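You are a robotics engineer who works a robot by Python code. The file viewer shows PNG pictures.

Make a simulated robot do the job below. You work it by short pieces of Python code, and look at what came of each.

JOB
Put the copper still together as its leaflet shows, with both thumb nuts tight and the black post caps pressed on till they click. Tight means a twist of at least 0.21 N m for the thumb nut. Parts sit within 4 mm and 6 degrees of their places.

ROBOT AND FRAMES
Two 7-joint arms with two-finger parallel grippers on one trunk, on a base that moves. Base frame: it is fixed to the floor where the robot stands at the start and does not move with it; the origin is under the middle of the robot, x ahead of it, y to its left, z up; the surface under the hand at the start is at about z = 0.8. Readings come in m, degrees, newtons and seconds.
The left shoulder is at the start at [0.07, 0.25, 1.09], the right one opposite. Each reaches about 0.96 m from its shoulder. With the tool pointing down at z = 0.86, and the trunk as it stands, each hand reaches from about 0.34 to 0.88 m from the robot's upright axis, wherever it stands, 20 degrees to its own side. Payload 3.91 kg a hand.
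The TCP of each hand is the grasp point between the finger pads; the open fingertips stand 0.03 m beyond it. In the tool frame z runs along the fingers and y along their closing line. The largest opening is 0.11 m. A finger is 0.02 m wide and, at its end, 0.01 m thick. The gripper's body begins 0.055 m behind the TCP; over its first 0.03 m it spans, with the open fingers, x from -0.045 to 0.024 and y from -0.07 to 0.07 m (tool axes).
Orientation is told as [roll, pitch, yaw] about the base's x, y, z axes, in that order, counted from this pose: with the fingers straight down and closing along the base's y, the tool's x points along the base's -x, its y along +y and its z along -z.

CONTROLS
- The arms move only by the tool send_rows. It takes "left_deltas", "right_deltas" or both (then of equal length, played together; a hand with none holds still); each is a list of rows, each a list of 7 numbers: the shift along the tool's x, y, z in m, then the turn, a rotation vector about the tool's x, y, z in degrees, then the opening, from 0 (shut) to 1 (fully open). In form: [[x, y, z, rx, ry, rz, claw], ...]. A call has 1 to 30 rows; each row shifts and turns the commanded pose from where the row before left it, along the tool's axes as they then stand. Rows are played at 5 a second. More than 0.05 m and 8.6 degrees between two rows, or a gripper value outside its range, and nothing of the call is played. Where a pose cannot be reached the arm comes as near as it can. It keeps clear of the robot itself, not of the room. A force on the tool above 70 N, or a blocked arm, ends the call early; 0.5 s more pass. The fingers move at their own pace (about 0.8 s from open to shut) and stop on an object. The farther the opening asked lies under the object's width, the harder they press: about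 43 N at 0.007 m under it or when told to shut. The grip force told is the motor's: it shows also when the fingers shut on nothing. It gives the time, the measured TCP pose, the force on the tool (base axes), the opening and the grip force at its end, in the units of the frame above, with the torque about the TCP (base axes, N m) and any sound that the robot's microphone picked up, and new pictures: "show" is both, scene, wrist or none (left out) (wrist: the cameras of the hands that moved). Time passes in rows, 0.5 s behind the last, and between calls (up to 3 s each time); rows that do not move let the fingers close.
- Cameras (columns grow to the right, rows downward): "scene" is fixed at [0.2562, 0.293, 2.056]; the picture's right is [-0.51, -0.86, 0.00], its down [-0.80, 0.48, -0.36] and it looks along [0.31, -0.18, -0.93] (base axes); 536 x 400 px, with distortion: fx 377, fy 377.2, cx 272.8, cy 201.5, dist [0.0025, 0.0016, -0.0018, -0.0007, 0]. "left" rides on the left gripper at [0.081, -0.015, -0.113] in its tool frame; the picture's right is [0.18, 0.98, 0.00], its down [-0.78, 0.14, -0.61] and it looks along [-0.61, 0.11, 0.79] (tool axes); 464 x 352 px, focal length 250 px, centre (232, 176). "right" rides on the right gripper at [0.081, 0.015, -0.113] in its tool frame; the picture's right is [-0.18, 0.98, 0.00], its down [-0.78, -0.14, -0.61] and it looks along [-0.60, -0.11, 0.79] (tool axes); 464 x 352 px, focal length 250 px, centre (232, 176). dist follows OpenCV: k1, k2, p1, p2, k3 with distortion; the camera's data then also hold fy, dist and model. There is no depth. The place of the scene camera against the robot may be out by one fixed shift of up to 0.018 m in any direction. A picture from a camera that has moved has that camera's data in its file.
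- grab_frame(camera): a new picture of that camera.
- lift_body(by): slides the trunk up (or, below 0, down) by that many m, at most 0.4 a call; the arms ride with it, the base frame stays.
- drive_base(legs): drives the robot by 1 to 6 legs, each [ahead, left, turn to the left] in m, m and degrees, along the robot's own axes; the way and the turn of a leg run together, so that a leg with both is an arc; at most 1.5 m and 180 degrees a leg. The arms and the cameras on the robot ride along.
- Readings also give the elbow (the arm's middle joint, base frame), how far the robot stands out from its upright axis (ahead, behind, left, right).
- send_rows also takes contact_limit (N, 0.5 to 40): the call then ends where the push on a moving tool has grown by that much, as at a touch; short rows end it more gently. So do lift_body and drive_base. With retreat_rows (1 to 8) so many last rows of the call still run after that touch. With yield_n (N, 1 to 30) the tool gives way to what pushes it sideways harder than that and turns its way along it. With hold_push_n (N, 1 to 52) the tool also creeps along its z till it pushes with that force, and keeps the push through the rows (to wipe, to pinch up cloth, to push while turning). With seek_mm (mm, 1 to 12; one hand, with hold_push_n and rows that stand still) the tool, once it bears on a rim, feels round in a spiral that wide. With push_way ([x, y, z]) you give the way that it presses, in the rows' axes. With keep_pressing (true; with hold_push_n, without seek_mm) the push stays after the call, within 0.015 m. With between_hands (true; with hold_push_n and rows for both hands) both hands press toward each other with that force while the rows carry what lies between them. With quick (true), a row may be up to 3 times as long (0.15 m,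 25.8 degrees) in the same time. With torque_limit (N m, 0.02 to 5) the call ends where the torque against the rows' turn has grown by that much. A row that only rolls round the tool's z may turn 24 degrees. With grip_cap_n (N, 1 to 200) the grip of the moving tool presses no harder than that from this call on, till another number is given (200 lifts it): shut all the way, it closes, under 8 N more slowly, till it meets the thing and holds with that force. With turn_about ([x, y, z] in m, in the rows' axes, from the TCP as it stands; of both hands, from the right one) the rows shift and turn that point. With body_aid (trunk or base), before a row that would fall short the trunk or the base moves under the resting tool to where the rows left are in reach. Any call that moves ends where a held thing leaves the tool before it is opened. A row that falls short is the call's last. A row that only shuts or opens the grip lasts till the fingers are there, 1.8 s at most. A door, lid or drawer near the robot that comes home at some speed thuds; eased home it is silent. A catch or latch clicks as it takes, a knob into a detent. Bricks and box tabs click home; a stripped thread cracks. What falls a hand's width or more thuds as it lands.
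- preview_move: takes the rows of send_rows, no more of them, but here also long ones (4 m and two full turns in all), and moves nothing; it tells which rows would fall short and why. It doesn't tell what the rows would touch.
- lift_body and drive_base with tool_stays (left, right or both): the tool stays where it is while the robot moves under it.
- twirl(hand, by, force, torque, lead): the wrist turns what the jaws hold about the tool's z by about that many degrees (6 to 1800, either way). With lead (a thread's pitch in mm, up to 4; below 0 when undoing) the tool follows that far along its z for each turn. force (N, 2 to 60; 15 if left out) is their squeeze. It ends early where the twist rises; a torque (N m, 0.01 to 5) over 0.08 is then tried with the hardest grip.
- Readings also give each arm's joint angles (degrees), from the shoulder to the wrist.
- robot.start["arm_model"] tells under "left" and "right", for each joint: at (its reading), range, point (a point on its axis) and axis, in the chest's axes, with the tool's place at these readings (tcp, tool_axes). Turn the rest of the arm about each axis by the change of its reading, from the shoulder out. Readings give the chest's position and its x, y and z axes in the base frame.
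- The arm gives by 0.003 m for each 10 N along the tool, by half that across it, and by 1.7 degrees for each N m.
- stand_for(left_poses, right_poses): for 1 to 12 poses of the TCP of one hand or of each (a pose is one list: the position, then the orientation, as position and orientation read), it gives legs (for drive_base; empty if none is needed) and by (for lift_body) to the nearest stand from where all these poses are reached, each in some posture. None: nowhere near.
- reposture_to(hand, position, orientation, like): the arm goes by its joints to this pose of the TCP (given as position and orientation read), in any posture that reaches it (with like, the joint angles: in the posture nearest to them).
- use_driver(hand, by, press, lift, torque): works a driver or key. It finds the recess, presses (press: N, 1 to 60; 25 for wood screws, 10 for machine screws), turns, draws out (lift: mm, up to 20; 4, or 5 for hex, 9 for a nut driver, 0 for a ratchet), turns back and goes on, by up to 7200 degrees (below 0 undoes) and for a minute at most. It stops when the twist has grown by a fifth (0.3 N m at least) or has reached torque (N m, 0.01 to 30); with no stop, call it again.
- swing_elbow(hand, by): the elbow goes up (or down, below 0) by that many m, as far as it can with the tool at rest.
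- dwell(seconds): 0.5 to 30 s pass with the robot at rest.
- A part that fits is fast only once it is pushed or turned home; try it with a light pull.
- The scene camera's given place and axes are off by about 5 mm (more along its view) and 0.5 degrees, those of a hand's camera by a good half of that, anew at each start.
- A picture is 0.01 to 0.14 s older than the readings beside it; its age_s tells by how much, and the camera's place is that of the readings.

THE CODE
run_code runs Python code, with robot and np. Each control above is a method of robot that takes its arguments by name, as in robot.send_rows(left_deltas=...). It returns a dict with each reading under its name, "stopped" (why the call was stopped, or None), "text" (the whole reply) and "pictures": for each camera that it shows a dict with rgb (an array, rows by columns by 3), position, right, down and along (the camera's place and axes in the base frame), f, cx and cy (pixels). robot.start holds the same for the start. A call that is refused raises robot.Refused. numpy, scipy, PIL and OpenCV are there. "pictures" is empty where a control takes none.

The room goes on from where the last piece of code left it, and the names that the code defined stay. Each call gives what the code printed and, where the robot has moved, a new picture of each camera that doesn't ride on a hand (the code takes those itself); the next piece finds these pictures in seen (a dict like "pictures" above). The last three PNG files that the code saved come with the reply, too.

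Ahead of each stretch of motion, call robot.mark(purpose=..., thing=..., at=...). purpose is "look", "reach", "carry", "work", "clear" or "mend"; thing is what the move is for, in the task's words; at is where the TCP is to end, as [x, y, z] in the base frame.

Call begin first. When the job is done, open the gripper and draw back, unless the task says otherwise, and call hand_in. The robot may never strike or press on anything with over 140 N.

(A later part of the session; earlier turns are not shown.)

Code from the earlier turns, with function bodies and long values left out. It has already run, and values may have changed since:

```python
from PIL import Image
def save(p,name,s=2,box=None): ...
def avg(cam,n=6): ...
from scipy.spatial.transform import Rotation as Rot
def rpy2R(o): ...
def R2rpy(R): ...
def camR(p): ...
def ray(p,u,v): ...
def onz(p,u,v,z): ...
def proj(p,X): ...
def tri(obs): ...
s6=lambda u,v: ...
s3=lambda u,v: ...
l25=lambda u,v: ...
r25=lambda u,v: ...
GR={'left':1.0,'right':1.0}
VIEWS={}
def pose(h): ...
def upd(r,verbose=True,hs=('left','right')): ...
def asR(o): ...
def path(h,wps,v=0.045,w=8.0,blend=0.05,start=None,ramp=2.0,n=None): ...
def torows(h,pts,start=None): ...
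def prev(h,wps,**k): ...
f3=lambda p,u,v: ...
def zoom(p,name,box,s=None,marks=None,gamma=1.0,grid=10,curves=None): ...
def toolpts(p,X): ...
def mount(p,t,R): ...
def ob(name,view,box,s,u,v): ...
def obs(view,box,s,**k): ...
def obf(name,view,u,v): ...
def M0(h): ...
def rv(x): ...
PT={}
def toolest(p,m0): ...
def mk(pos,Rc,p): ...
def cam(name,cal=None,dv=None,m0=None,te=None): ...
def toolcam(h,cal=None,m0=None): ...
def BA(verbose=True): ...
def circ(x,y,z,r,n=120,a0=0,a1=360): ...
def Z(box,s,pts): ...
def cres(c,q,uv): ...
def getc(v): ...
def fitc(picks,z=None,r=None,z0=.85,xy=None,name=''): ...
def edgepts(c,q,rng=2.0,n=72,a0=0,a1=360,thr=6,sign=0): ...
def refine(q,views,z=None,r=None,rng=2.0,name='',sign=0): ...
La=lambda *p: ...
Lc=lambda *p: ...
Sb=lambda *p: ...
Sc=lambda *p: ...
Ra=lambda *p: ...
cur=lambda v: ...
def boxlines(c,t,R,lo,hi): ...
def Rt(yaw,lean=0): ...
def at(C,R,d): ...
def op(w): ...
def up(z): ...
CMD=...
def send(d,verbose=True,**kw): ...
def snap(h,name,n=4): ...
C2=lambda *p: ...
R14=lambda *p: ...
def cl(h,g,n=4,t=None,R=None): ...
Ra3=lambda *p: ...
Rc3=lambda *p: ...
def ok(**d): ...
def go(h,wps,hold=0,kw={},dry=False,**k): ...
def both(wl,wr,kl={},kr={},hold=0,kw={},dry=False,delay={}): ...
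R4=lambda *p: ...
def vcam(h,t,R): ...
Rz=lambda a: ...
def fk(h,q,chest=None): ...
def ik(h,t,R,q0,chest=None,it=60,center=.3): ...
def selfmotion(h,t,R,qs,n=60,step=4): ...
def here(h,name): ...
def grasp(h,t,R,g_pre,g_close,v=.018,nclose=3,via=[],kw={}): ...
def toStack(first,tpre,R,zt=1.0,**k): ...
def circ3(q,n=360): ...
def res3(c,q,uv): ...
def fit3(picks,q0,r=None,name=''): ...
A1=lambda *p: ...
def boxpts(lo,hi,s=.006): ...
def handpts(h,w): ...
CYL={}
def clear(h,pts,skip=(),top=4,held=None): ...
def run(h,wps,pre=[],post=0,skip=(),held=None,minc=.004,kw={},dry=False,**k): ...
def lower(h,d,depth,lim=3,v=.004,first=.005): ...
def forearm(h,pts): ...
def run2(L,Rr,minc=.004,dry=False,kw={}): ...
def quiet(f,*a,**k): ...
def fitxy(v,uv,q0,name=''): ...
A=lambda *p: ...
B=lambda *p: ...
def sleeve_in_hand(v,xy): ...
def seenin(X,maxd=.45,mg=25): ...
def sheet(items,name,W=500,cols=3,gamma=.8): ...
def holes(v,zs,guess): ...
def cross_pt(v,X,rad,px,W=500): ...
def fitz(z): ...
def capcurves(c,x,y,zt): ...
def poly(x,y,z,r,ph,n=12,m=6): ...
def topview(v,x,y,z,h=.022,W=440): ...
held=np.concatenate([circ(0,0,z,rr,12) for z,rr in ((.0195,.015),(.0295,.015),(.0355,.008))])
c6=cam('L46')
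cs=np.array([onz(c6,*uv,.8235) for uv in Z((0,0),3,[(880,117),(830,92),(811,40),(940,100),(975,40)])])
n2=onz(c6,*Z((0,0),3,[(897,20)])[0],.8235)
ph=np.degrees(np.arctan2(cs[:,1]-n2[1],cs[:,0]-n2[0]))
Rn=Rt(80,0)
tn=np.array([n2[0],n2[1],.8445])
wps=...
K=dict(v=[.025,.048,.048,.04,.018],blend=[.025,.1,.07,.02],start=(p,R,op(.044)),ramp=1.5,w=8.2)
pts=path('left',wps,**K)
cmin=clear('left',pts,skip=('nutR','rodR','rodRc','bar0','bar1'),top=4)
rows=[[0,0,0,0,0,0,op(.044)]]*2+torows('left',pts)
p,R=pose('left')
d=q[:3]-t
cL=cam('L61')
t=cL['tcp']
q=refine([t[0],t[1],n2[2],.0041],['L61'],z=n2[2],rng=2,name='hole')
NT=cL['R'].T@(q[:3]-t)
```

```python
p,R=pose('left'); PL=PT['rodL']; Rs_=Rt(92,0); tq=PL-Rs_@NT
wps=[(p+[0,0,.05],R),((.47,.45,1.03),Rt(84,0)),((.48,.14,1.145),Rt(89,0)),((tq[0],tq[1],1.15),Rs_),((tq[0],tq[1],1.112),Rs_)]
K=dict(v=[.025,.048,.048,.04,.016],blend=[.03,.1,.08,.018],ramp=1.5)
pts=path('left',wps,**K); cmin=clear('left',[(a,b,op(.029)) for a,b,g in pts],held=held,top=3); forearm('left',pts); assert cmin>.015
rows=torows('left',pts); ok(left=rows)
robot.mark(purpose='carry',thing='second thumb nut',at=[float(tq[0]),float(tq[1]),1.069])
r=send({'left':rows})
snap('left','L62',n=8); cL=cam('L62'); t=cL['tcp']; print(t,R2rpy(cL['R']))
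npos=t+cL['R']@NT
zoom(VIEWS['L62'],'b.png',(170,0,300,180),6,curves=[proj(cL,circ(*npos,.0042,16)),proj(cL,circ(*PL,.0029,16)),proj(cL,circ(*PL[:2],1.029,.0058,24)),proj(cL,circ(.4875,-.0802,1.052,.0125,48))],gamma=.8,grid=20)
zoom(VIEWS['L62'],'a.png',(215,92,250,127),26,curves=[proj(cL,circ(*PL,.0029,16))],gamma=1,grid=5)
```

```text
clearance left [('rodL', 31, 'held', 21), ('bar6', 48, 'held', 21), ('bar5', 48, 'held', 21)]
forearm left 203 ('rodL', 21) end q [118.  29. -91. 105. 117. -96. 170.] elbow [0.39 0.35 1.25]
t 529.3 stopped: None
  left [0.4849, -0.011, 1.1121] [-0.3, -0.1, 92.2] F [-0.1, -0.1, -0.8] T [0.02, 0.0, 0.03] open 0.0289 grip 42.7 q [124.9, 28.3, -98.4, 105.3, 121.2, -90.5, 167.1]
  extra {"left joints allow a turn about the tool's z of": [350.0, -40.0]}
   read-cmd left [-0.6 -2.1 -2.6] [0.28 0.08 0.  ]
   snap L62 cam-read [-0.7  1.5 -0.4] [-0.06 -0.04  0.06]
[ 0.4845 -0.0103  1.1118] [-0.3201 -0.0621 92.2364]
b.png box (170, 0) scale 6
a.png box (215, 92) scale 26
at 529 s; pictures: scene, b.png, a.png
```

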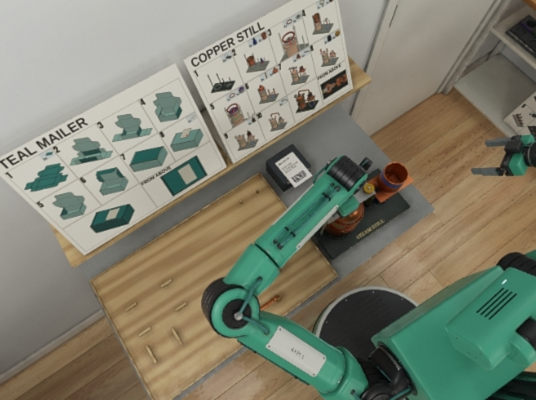

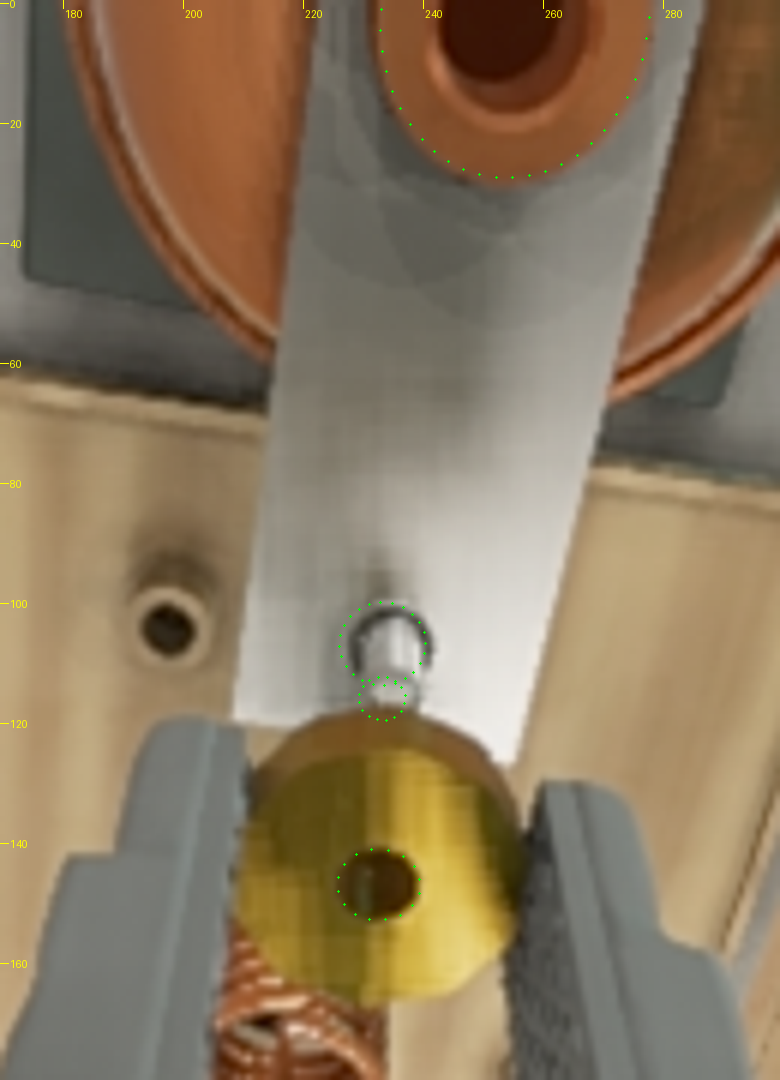

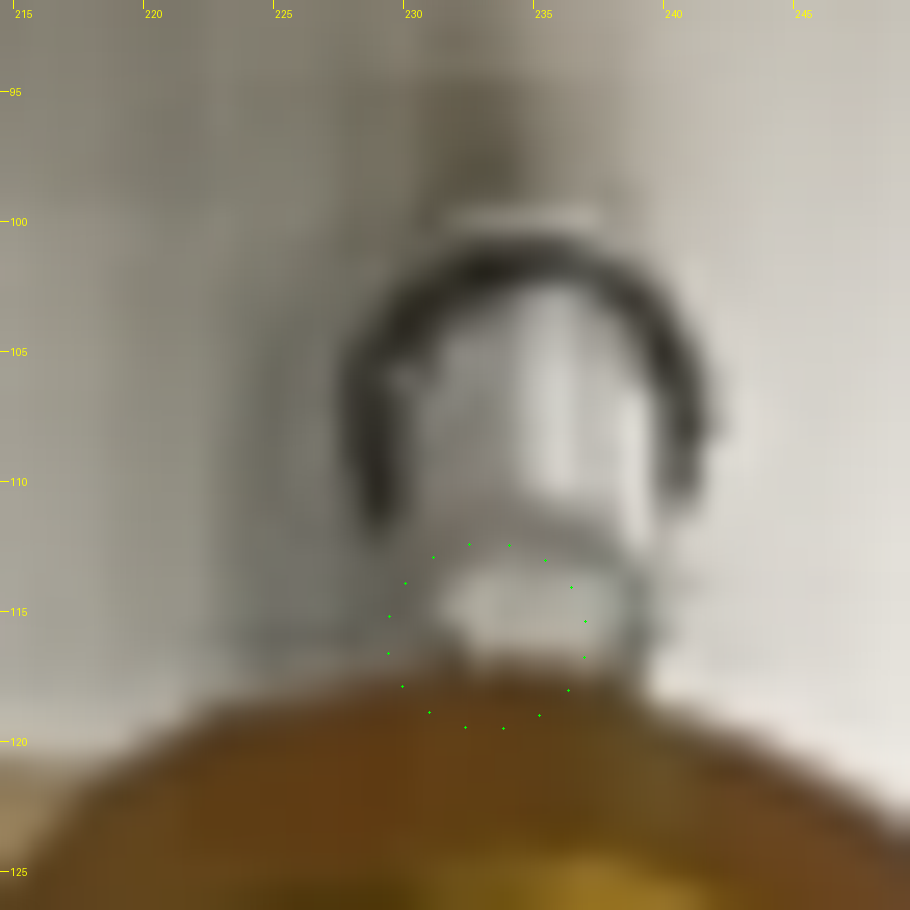

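```python
rod=onz(cL,234.5,116.4,1.046); print(rod,npos,(rod-npos)*1e3)
nk=refine([.4878,-.080,1.052,.013],[('L62',20,160)],z=1.052,r=.013,rng=2,name='neck'); hb=onz(cL,234.7,107.3,1.029); print(hb)
p,R=pose('left'); CMD['left']=(p,R); d=np.r_[(rod-npos)[:2],0]*.85
r=go('left',[(p+d+[0,0,-.012],Rs_),(p+d+[0,0,-.026],Rs_)],v=.007,ramp=1,blend=0)
snap('left','L63',n=8); cL=cam('L63'); t=cL['tcp']; npos=t+cL['R']@NT; print(t,npos)
nk2=refine(nk,[('L63',20,160)],z=1.052,r=.013,rng=2.5,name='neck')
print('corr',(rod[:2]+nk2[:2]-nk[:2]-npos[:2])*1e3)
zoom(VIEWS['L63'],'b.png',(190,0,300,175),6,curves=[proj(cL,circ(*npos,.0042,16)),proj(cL,circ(*hb,.0058,24)),proj(cL,circ(*nk2,48))],gamma=.8,grid=10)
```

```text
[ 0.483  -0.0088  1.046 ] [ 0.4846 -0.0101  1.0921] [ -1.5522   1.332  -46.0661]
neck [ 0.4875 -0.0802  1.052   0.013 ] med 0.17 70
[ 0.4828 -0.0087  1.029 ]
t 530.6 stopped: None
  left [0.4826, -0.0073, 1.0857] [0.0, 0.2, 92.2] F [-0.1, 0.0, -0.3] T [-0.01, -0.03, -0.03] open 0.0289 grip 42.8 q [123.0, 29.2, -99.3, 107.8, 119.3, -88.2, 168.1]
  extra {"left joints allow a turn about the tool's z of": [350.0, -40.0]}
   read-cmd left [-1.   2.6 -0.4] [-0.2  -0.01  0.2 ]
   snap L63 cam-read [0.6 1.6 0.8] [-0.09  0.01  0.07]
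[ 0.4829 -0.0066  1.0861] [ 0.4828 -0.0065  1.0663]
neck [ 0.4876 -0.0789  1.052   0.013 ] med 0.12 72
corr [ 0.235  -1.0166]
b.png box (190, 0) scale 6
at 531 s; pictures: scene, b.png
```

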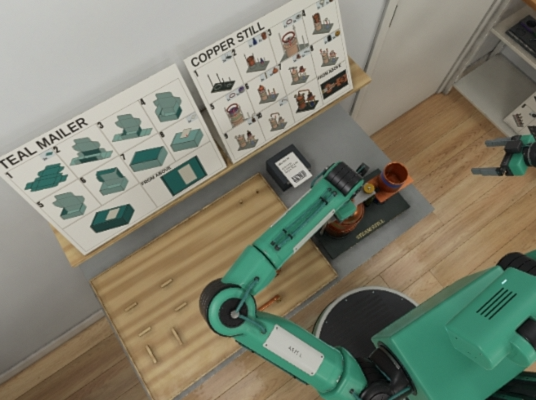

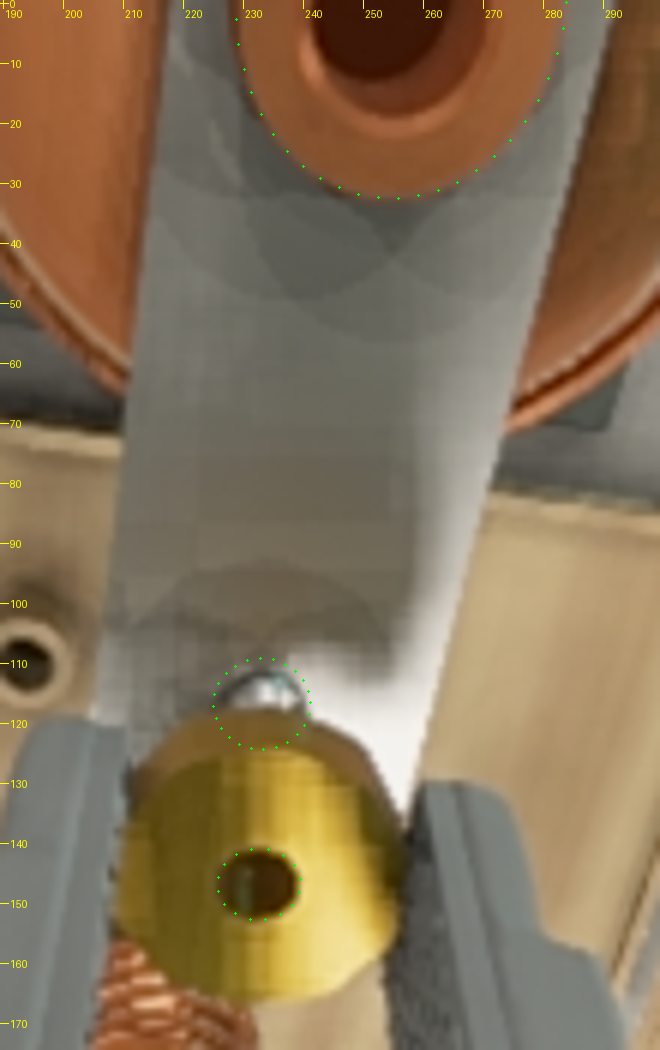

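```python
p,R=pose('left'); d=np.array([.0002,-.001,0]); CMD['left']=(p,R)
rows=torows('left',[(p+d+[0,0,-.001],R,0)]+[(p+d+[0,0,-z],R,0) for z in np.arange(.003,.0235,.002)])
ok(left=rows); r=send({'left':rows},contact_limit=4); print('moved',((pose('left')[0]-p)*1e3).round(1))
snap('left','L64',n=6); cL=cam('L64'); t=cL['tcp']; npos=t+cL['R']@NT; print(t,npos)
zoom(VIEWS['L64'],'a.png',(190,80,280,175),10,curves=[proj(cL,circ(*npos,.0042,16))],gamma=.7,grid=10)
if t[2]<1.0715:
    robot.mark(purpose='work',thing='second thumb nut',at=[float(PL[0]),float(PL[1]),1.063])
    p,R=pose('left')
    rows=[[0,0,0,0,0,a,0] for a in [8,16]+[22]*11+[14,8]]; ok(left=rows)
    r=send({'left':rows},hold_push_n=4,torque_limit=.15); print((pose('left')[0]-p)*1e3)
    snap('left','L65',n=6); cL=cam('L65'); t=cL['tcp']; npos=t+cL['R']@NT; print(t,npos)
    zoom(VIEWS['L65'],'b.png',(190,80,280,175),10,curves=[proj(cL,circ(*npos,.0042,16))],gamma=.7,grid=10)
```

```text
t 533.6 stopped: stopped in row 12 (left hand): the force on the tool changed by as much as was asked; the commanded pose now lies on the row's line, as far along as the tool got
  left [0.4835, -0.0086, 1.0691] [0.3, 0.1, 92.3] F [-0.9, 1.1, -0.1] T [0.01, 0.01, 0.0] open 0.0289 grip 43.0 q [121.6, 29.0, -100.0, 108.8, 117.9, -86.9, 168.8]
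  extra {"left joints allow a turn about the tool's z of": [350.0, -40.0], 'stopped in row 12 (left hand)': "the force on the tool changed by as much as was asked; the commanded pose now lies on the row's line, as far along as the tool got"}
   read-cmd left [ 0.7 -0.3  6.4] [0.09 0.3  0.1 ]
moved [  0.9  -1.3 -16.6]
   snap L64 cam-read [-0.1  0.9  0. ] [ 0.07 -0.14  0.01]
[ 0.4835 -0.0081  1.0691] [ 0.4834 -0.008   1.0493]
a.png box (190, 80) scale 10
t 537.2 stopped: None
  left [0.483, -0.0081, 1.0674] [0.0, -0.1, 164.1] F [-1.6, 1.9, 2.6] T [0.0, 0.07, 0.07] open 0.0289 grip 42.7 q [92.4, 25.6, -65.4, 108.9, 100.9, -113.4, -109.9]
  extra {"left joints allow a turn about the tool's z of": [60.0, -290.0]}
   read-cmd left [-0.5  0.5 -1.7] [ 0.14 -0.2  -0.2 ]
[-0.5  0.5 -1.7]
   snap L65 cam-read [-0.9 -1.2  0.6] [ 0.02 -0.17 -0.03]
[ 0.4826 -0.0087  1.0676] [ 0.4824 -0.0087  1.0479]
b.png box (190, 80) scale 10
at 537 s; pictures: scene, a.png, b.png
```

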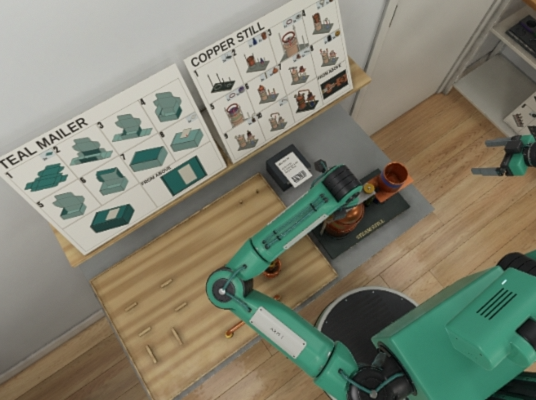

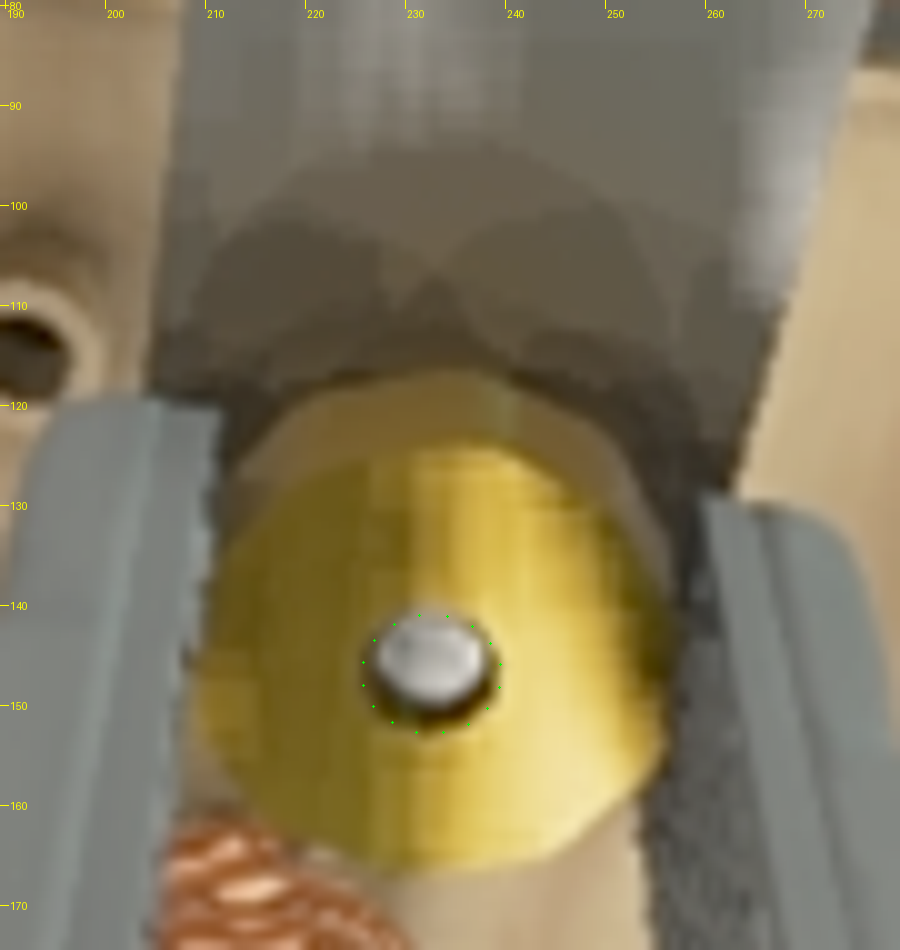

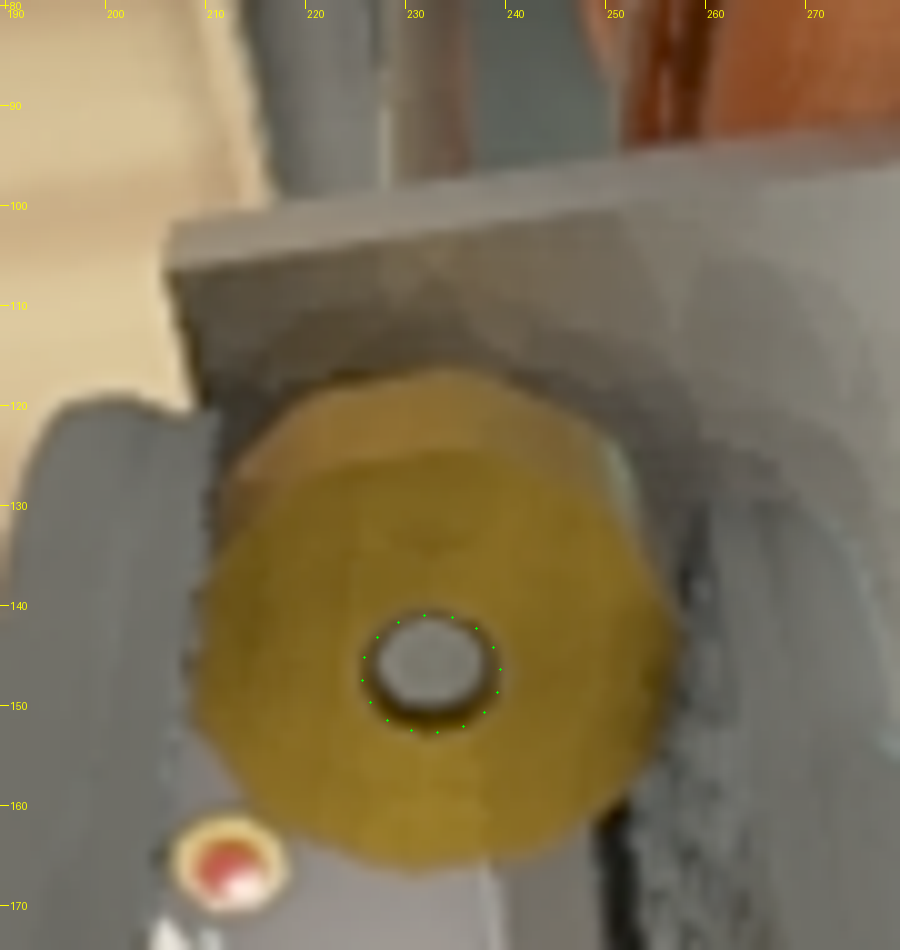

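```python
p,R=pose('left')
for k in range(2):
    r=robot.twirl(hand='left',by=1800 if k==0 else 900,force=20,torque=.32,lead=1.25); upd(r,True,('left',)); print({k:v for k,v in r.items() if k in ('stopped','fingers rolled','strokes','heard')}); print((pose('left')[0]-p)*1e3)
    if r['stopped']: break
CMD['left']=pose('left'); GR['left']=op(r['left_opening'])
snap('left','L66',n=8); cL=cam('L66'); t=cL['tcp']; npos=t+cL['R']@NT; print(t,npos)
zoom(VIEWS['L66'],'b.png',(190,80,280,175),12,curves=[proj(cL,circ(*npos,.0042,16))],gamma=.7,grid=10)
```

```text
t 605.2 stopped: None
  left [0.4838, -0.0082, 1.0636] [-0.2, -0.7, 123.3] F [-0.8, 0.0, 0.4] T [-0.02, 0.0, 0.02] open 0.0452 grip 0.0 q [89.7, 24.9, -63.4, 109.4, 99.2, -115.4, -150.2]
  extra {'left_mean force': [0.17, 0.19, -0.29], 'right_mean force': [-0.08, 0.29, 0.01], 'fingers rolled': 1120.0, 'strokes': 7}
{'stopped': None, 'fingers rolled': 1120.0, 'strokes': 7}
[ 0.8 -0.1 -3.8]
t 634.5 stopped: the twist at the wrist rose to the torque asked for
  left [0.4843, -0.0091, 1.0655] [-0.5, 0.0, -137.9] F [-0.6, -0.3, 0.2] T [0.0, 0.01, 0.0] open 0.0448 grip 0.1 q [91.1, 25.3, -64.9, 109.0, 100.1, -114.0, -52.1]
  extra {'left_mean force': [-0.32, 0.05, -0.05], 'right_mean force': [-0.3, -0.2, 0.12], 'fingers rolled': 63.0, 'strokes': 4}
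{'stopped': 'the twist at the wrist rose to the torque asked for', 'fingers rolled': 63.0, 'strokes': 4}
[ 1.3 -1.  -1.9]
   snap L66 cam-read [-0.5  0.2 -0.4] [ 0.    0.09 -0.21]
[ 0.484  -0.0089  1.0653] [ 0.4837 -0.009   1.0455]
b.png box (190, 80) scale 12
at 635 s; pictures: scene, b.png
```

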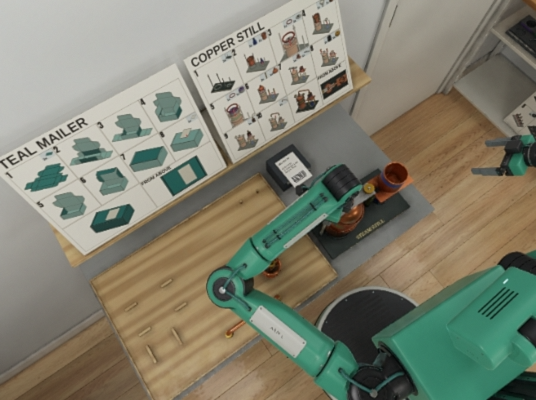

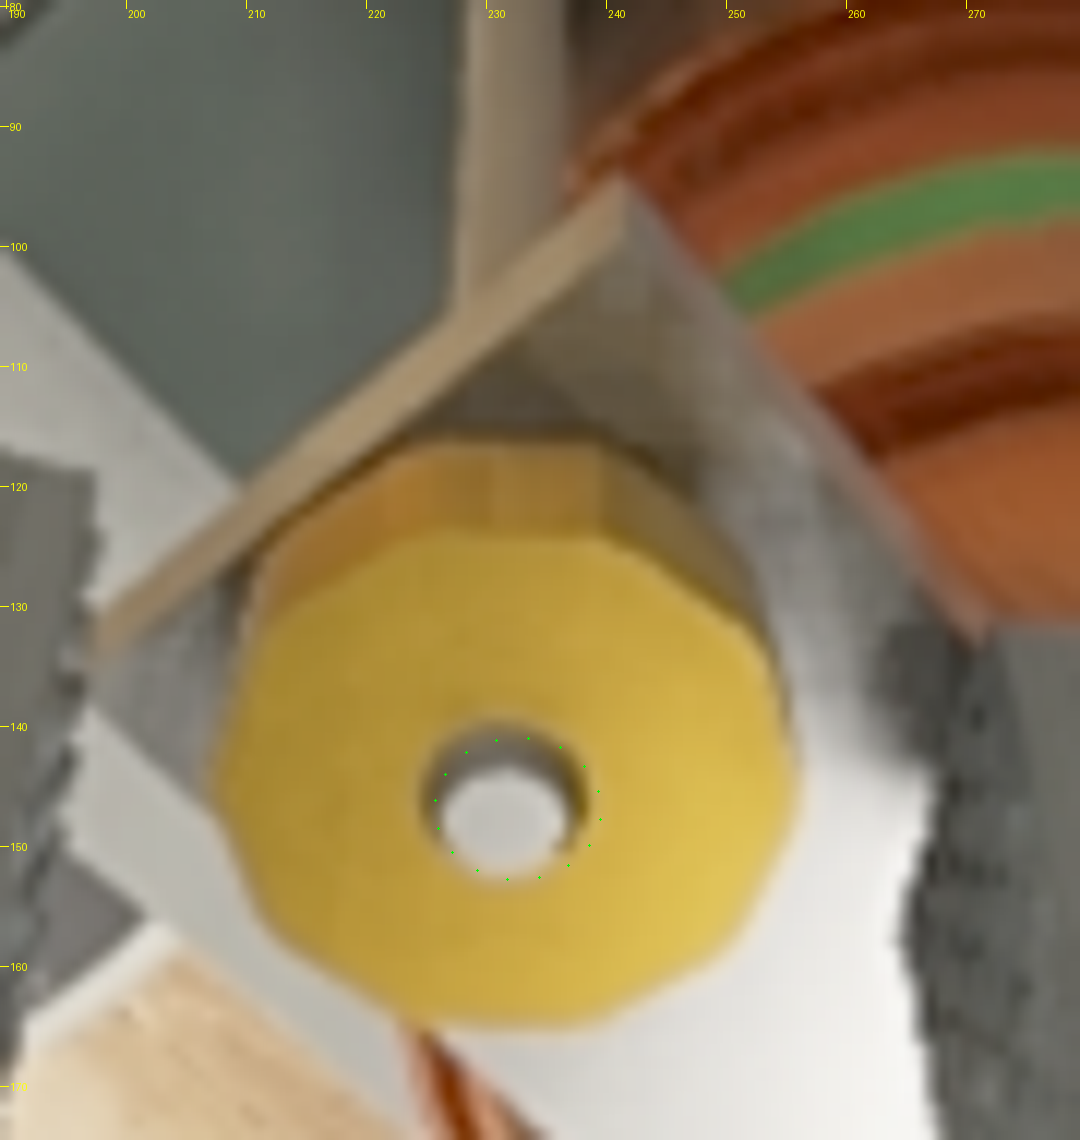

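```python
r=send({'left':[[0,0,0,0,0,0,0]]*4})
T0=r['left_torque'][2]; lim=float(np.clip(.32-T0,.08,.45)); print(T0,lim)
p,R=pose('left')
rows=[[0,0,0,0,0,.75,0]]*20
r=send({'left':rows},torque_limit=lim); print(np.degrees(Rot.from_matrix(R.T@pose('left')[1]).as_rotvec()))
```

```text
t 635.7 stopped: None
  left [0.4824, -0.0085, 1.0645] [-0.2, 0.1, -138.2] F [2.1, 1.5, -0.9] T [-0.15, 0.02, -0.01] open 0.0269 grip 42.8 q [91.1, 25.5, -64.9, 109.4, 99.9, -113.8, -52.0]
  extra {'left_mean force': [0.89, 0.4, 0.07], 'right_mean force': [0.01, -0.03, 0.05], "left joints allow a turn about the tool's z of": [120.0, -230.0]}
   read-cmd left [-1.9  0.6 -1. ] [-0.16 -0.27 -0.3 ]
-0.01 0.33
t 636.8 stopped: stopped in row 3 (left hand): the torque grew by the amount asked; the commanded pose is now the measured one
  left [0.4825, -0.0085, 1.0645] [-0.3, 0.0, -139.1] F [-2.8, -0.2, -0.3] T [0.16, 0.16, 0.01] open 0.0269 grip 43.6 q [93.8, 26.7, -68.5, 109.3, 101.5, -110.7, -53.7]
  extra {"left joints allow a turn about the tool's z of": [120.0, -230.0], 'stopped in row 3 (left hand)': 'the torque grew by the amount asked; the commanded pose is now the measured one'}
   read-cmd left [-1.8  0.6 -1. ] [-0.08 -0.21 13.8 ]
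[ 0.0992 -0.0961  0.9004]
at 637 s; pictures: scene
```

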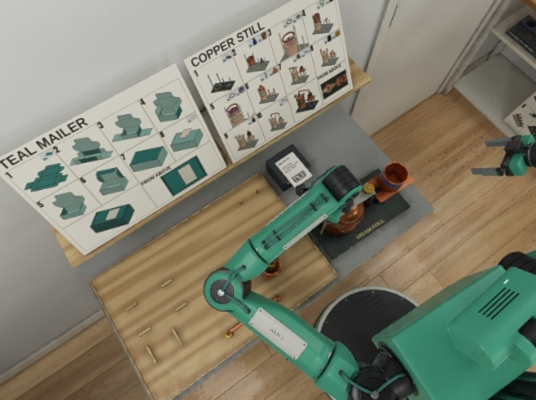

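```python
CYL['nutL']=(.4835,-.0088,.015,1.029,1.046)
lf=VIEWS['leaf1']['rgb']
def big(a,box,s,rot=True):
    im=Image.fromarray(a).crop(box).resize(((box[2]-box[0])*s,(box[3]-box[1])*s),Image.LANCZOS)
    return im.rotate(180) if rot else im
big(lf,(118,88,212,142),16).save('a.png')
S=Image.new('RGB',(1600,1100)); S.paste(big(lf,(218,76,300,154),11),(0,0)); S.paste(big(lf,(425,62,464,130),12),(910,0)); S.paste(big(lf,(404,132,430,156),9),(1380,0));S.paste(big(lf,(304,136,328,158),9),(1380,230)); S.save('b.png')
c1=cam('L41'); a=onz(c1,*Z((0,0),3,[(578,165)])[0],.885); print(a,np.degrees(np.arctan2(a[1]-.194,a[0]-.4705)),np.hypot(a[1]-.194,a[0]-.4705))
```

```text
[0.4738 0.1634 0.885 ] -83.83871403075268 0.030747851692933037
at 637 s; pictures: a.png, b.png
```

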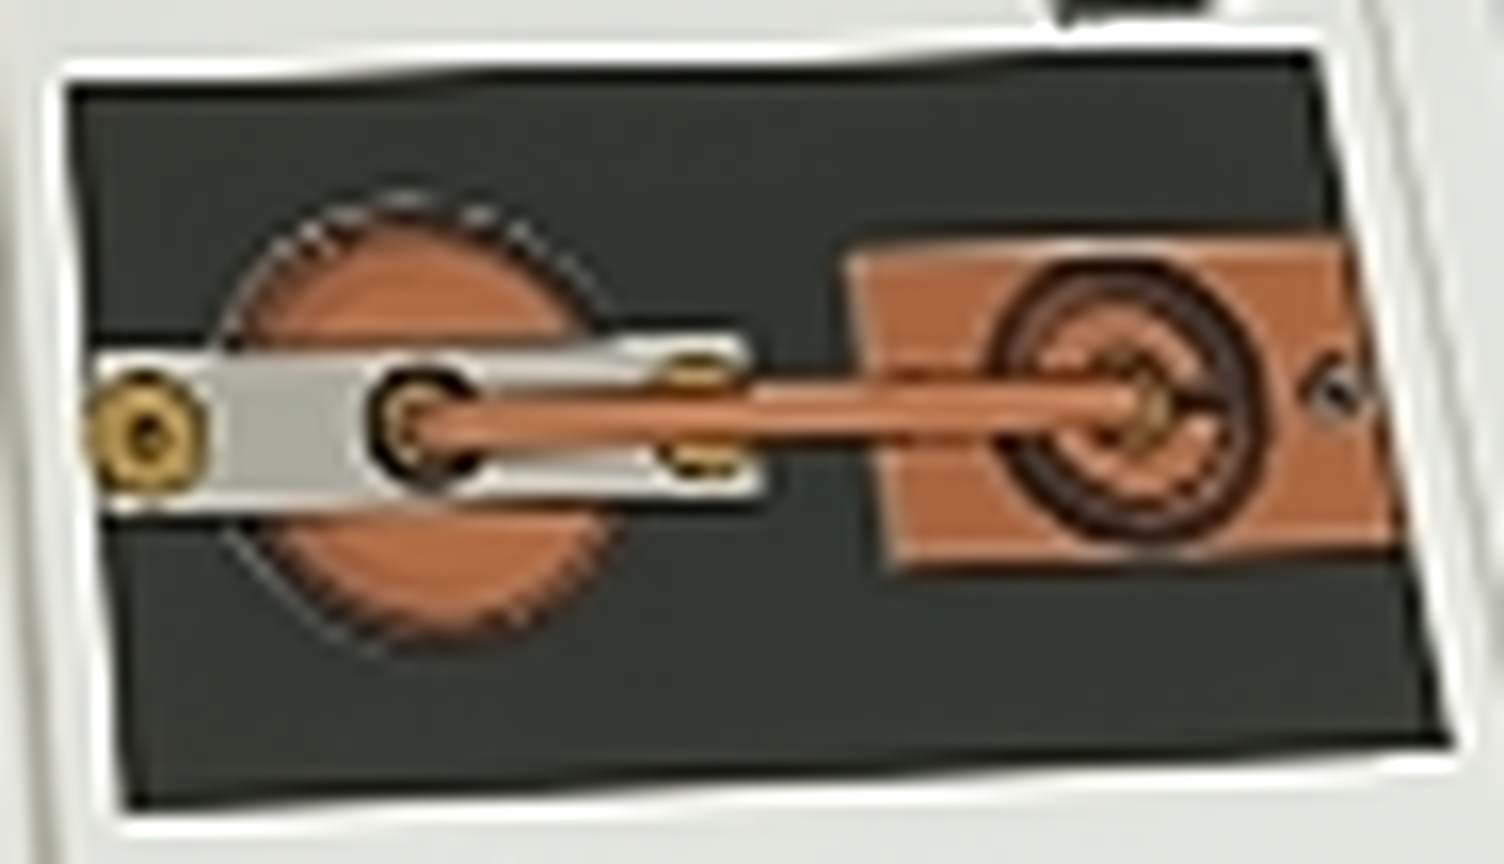

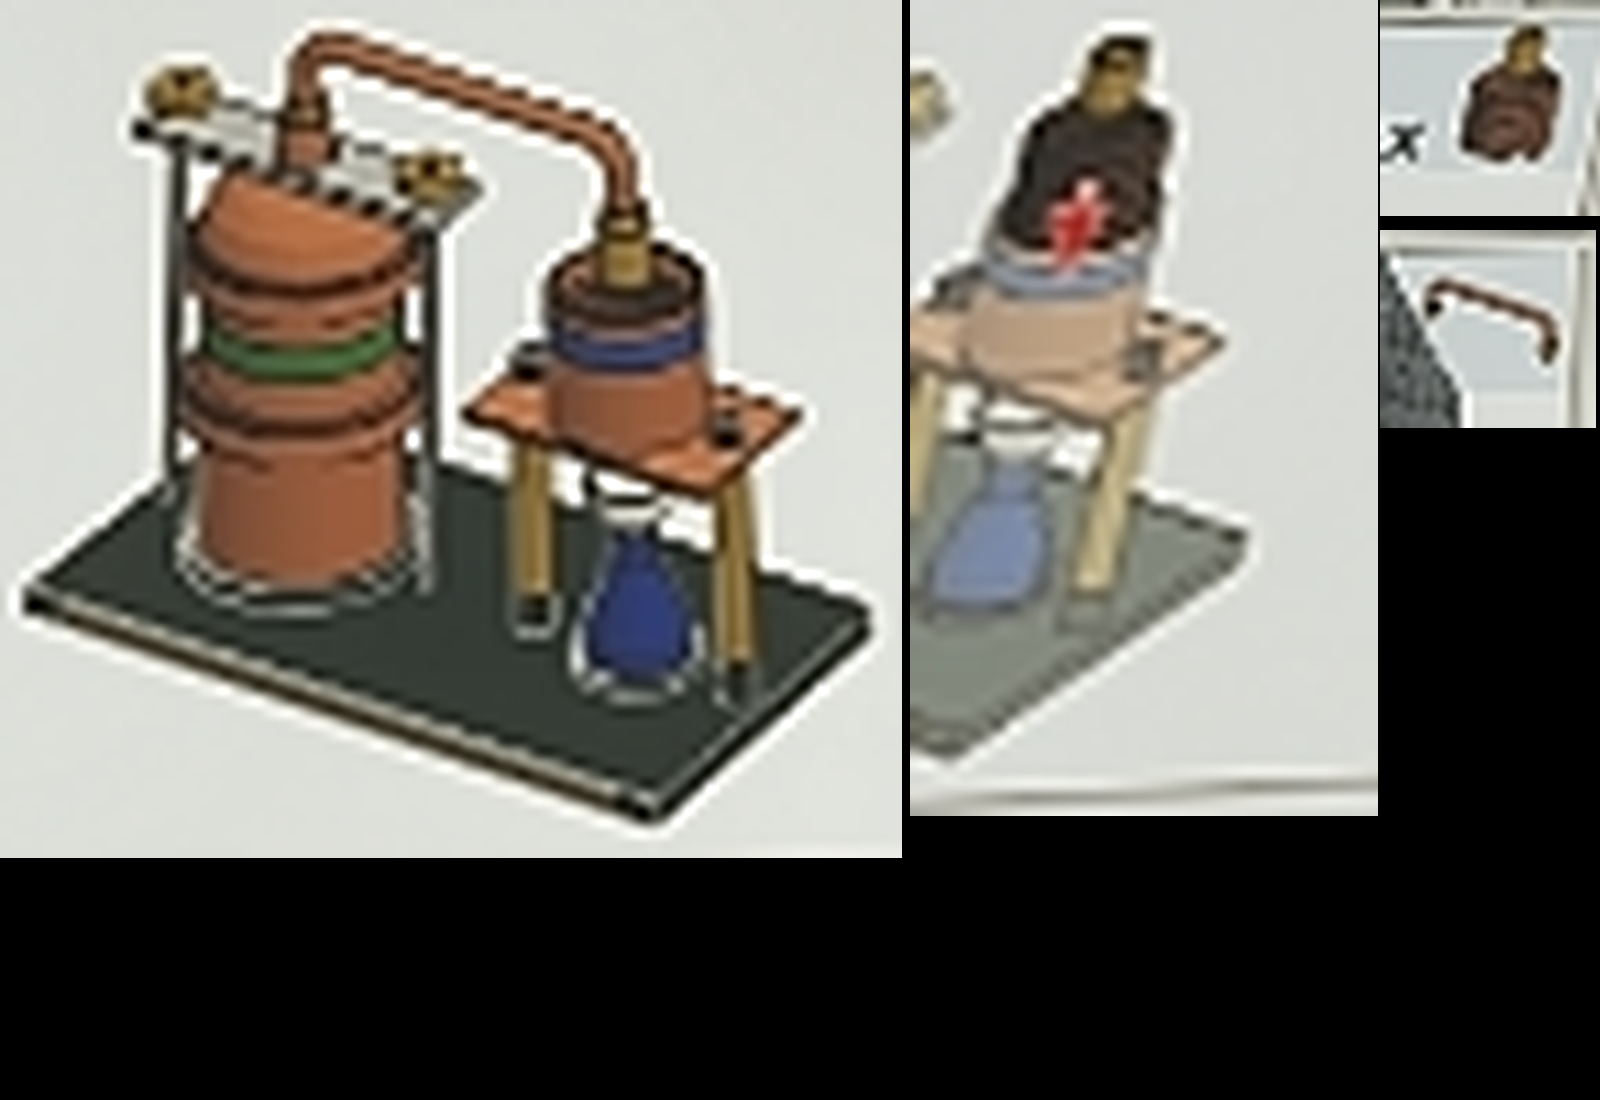

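```python
p,R=pose('left'); CMD['left']=(p,R); Rk=Rt(-110,0); sk=PT['sock']; tk=np.array([sk[0],sk[1],.933])
wps=[(p+[0,0,.04],R,op(.044)),((.476,.10,1.105),Rt(-124,0),op(.048)),((sk[0],sk[1],1.04),Rt(-112,0),op(.048)),((sk[0],sk[1],.972),Rk,op(.048))]
K=dict(v=[.022,.045,.045,.022],blend=[.02,.06,.035],start=(p,R,op(.044)),ramp=1.5)
pts=path('left',wps,**K); cmin=clear('left',pts,skip=('nutL','rodL','rodLc','bar6','bar5','bar4'),top=4); forearm('left',pts); clear('left',pts[3:],top=2)
rows=[[0,0,0,0,0,0,op(.044)]]*2+torows('left',pts); print(len(rows)); ok(left=rows); assert cmin>.012
robot.mark(purpose='reach',thing='coil',at=tk.tolist())
r=send({'left':rows})
snap('left','L67',n=6); snap('right','R64',n=8); cL=cam('L67'); t=cL['tcp']; print(t)
q=refine([*sk,.0131],['L67'],z=sk[2],rng=2.5,name='sock'); print(t,cL['R'].T@(q[:3]-t))
zoom(VIEWS['L67'],'b.png',(0,0,464,352),3,curves=[proj(cL,circ(*q,48))],gamma=.8,grid=20)
o=seenin([.375,.24,.84],.5,10); print(o); o2=seenin([.355,.42,.84],.5,10); print(o2)
sheet([(x[1],[.375,.24,.84],.05) for x in o[:3]]+[(x[1],[.355,.42,.84],.05) for x in o2[:3]],'sh.png')
```

```text
clearance left [('coiltop', 20, 'fing', 10), ('domeB', 21, 'fing', 0), ('bar3', 25, 'fing', 0), ('neck', 31, 'fing', 0)]
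forearm left 146 ('nutL', 0) end q [  89.   60.  -77.  122.   96. -101.  -47.] elbow [0.29 0.51 1.09]
clearance left [('coiltop', 20, 'fing', 7), ('nutL', 43, 'fing', 0)]
13
t 640.0 stopped: None
  left [0.471, 0.1952, 0.9728] [0.3, 0.0, -109.8] F [-0.6, 0.5, 0.7] T [0.06, 0.02, 0.01] open 0.0479 grip 0.1 q [101.0, 60.9, -90.4, 122.6, 99.3, -94.6, -47.7]
  extra {"left joints allow a turn about the tool's z of": [120.0, -220.0]}
   read-cmd left [0.5 1.2 0.8] [-0.1  -0.28  0.2 ]
   snap L67 cam-read [-0.3 -0.3  1.3] [0.08 0.1  0.06]
   snap R64 cam-read [-0.2  0.  -0.1] [-0.01 -0.03  0.01]
[0.4708 0.1951 0.9734]
sock [0.4692 0.1936 0.9252 0.0132] med 0.11 71
[0.4708 0.1951 0.9734] [-0.002  -0.0012  0.0483]
b.png box (0, 0) scale 3
[(0.197, 'R2', [333.0, 102.0], [0.7, 0.43, -0.58]), (0.237, 'R1', [323.0, 96.0], [0.7, 0.38, -0.6]), (0.268, 'L67', [117.0, 51.0], [-0.4, -0.13, -0.91]), (0.422, 'L0', [202.0, 11.0], [0.11, -0.08, -0.99]), (0.463, 'L65', [83.0, 148.0], [-0.41, 0.55, -0.73]), (0.487, 'L64', [259.0, 207.0], [-0.26, 0.67, -0.7]), (0.498, 'L63', [258.0, 201.0], [-0.25, 0.65, -0.72])]
[(0.212, 'L9', [38.0, 75.0], [0.6, -0.5, -0.62]), (0.289, 'L46', [23.0, 227.0], [-0.25, -0.83, -0.5]), (0.443, 'L0', [328.0, 22.0], [0.06, 0.33, -0.94])]
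at 640 s; pictures: scene, b.png, sh.png
```

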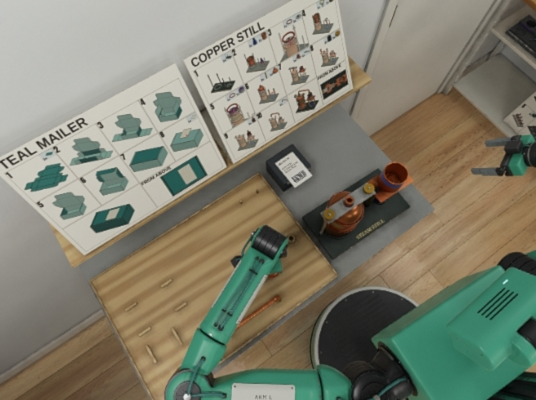

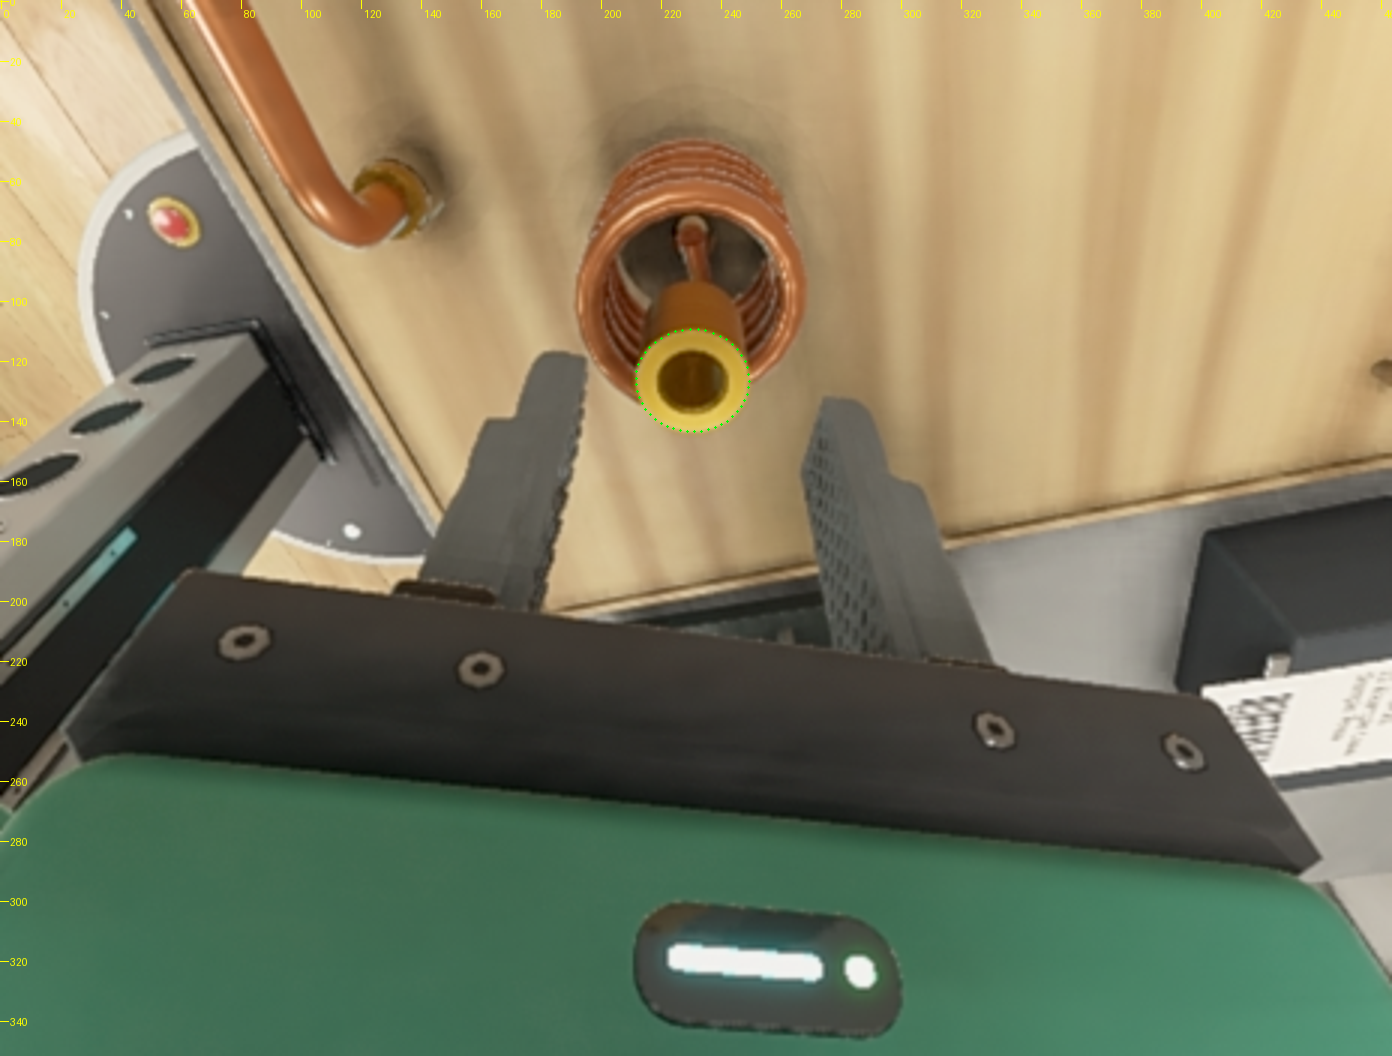

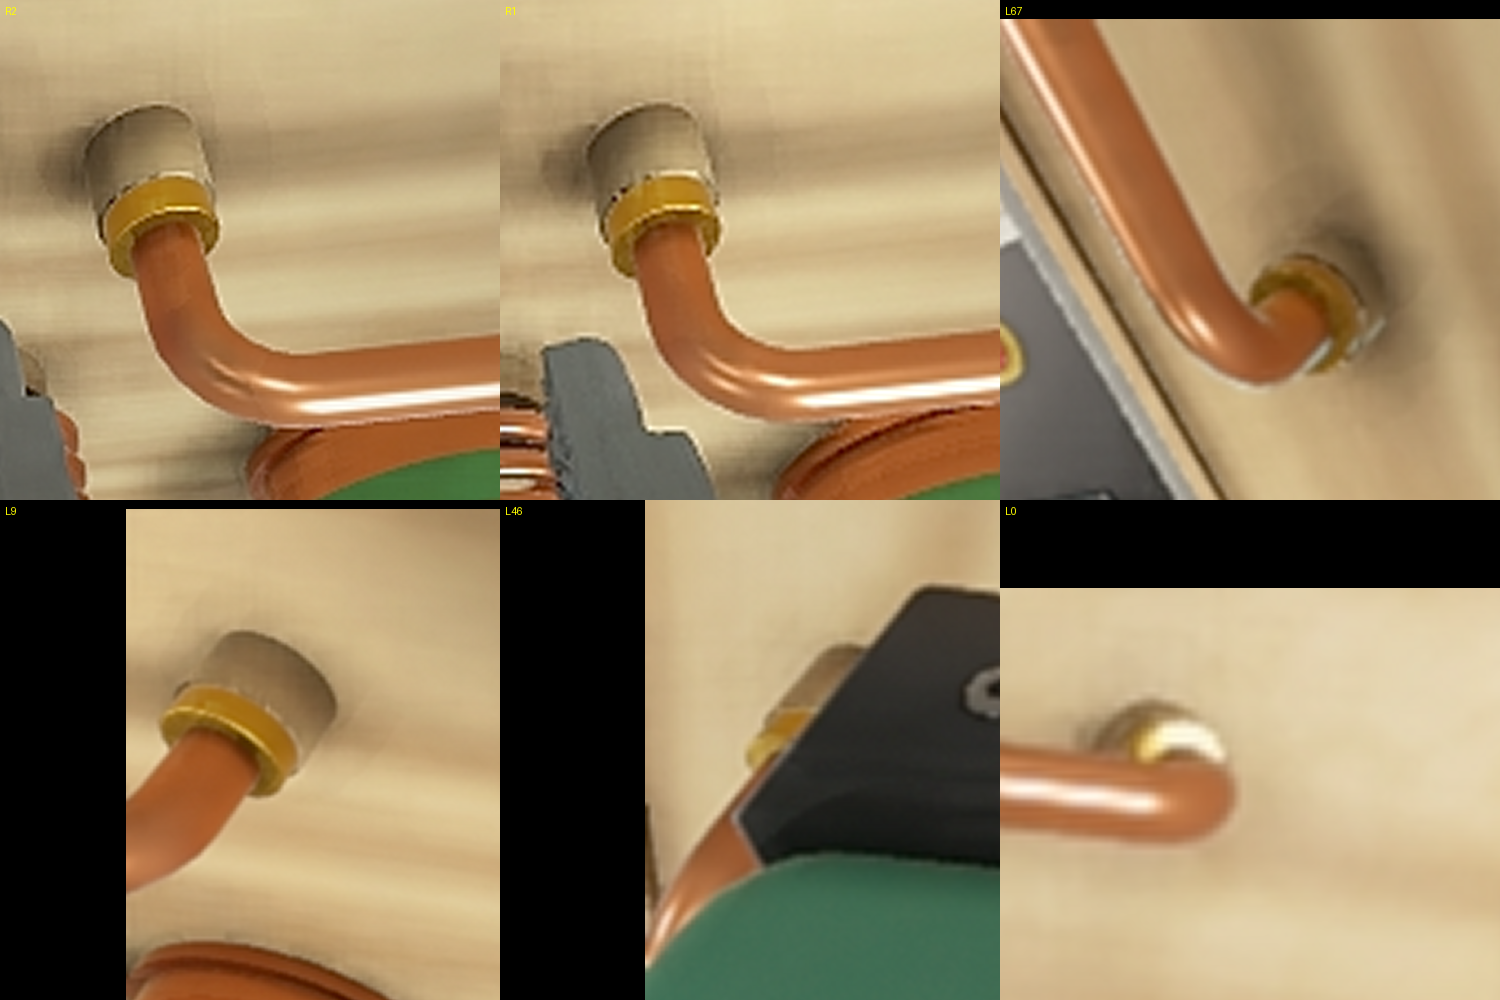

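```python
for z in (.825,.83,.835,.84): print(onz(cL,230.4,77.5,z).round(4))
p,R=pose('left'); CMD['left']=(p,R); d=q[:3]-t; d[:2]*=.8; d[2]=.9315-t[2]
r=grasp('left',p+d,Rk,op(.042),0.0,v=.014)
snap('left','L68',n=6); cL=cam('L68'); t=cL['tcp']
q=refine([t[0],t[1],sk[2],.0131],['L68'],z=sk[2],rng=2.5,name='sock'); SK=cL['R'].T@(q[:3]-t); print(t,SK)
zoom(VIEWS['L68'],'b.png',(150,30,320,210),6,curves=[proj(cL,circ(*q,48)),proj(cL,[[q[0],q[1],z] for z in np.arange(.81,.93,.005)])],gamma=.7,grid=20)
```

```text
[0.4696 0.1966 0.825 ]
[0.4699 0.1981 0.83  ]
[0.4701 0.1997 0.835 ]
[0.4704 0.2012 0.84  ]
t 642.2 stopped: None
  left [0.4698, 0.1942, 0.9308] [-0.1, -0.2, -109.8] F [0.1, -0.9, -0.1] T [-0.01, -0.03, -0.01] open 0.0251 grip 43.3 q [97.4, 61.3, -93.4, 123.6, 94.7, -90.6, -47.5]
  extra {'left_mean force': [0.33, 0.05, 0.05], 'right_mean force': [0.07, 0.18, -0.3], "left joints allow a turn about the tool's z of": [120.0, -220.0]}
   read-cmd left [ 0.1  0.2 -0.1] [-0.15  0.16  0.2 ]
   snap L68 cam-read [-0.2 -0.5 -1.5] [0.16 0.07 0.03]
sock [0.4696 0.1931 0.9252 0.0132] med 0.12 71
[0.4697 0.1941 0.93  ] [-0.0009  0.0003  0.0048]
b.png box (150, 30) scale 6
at 642 s; pictures: scene, b.png
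```

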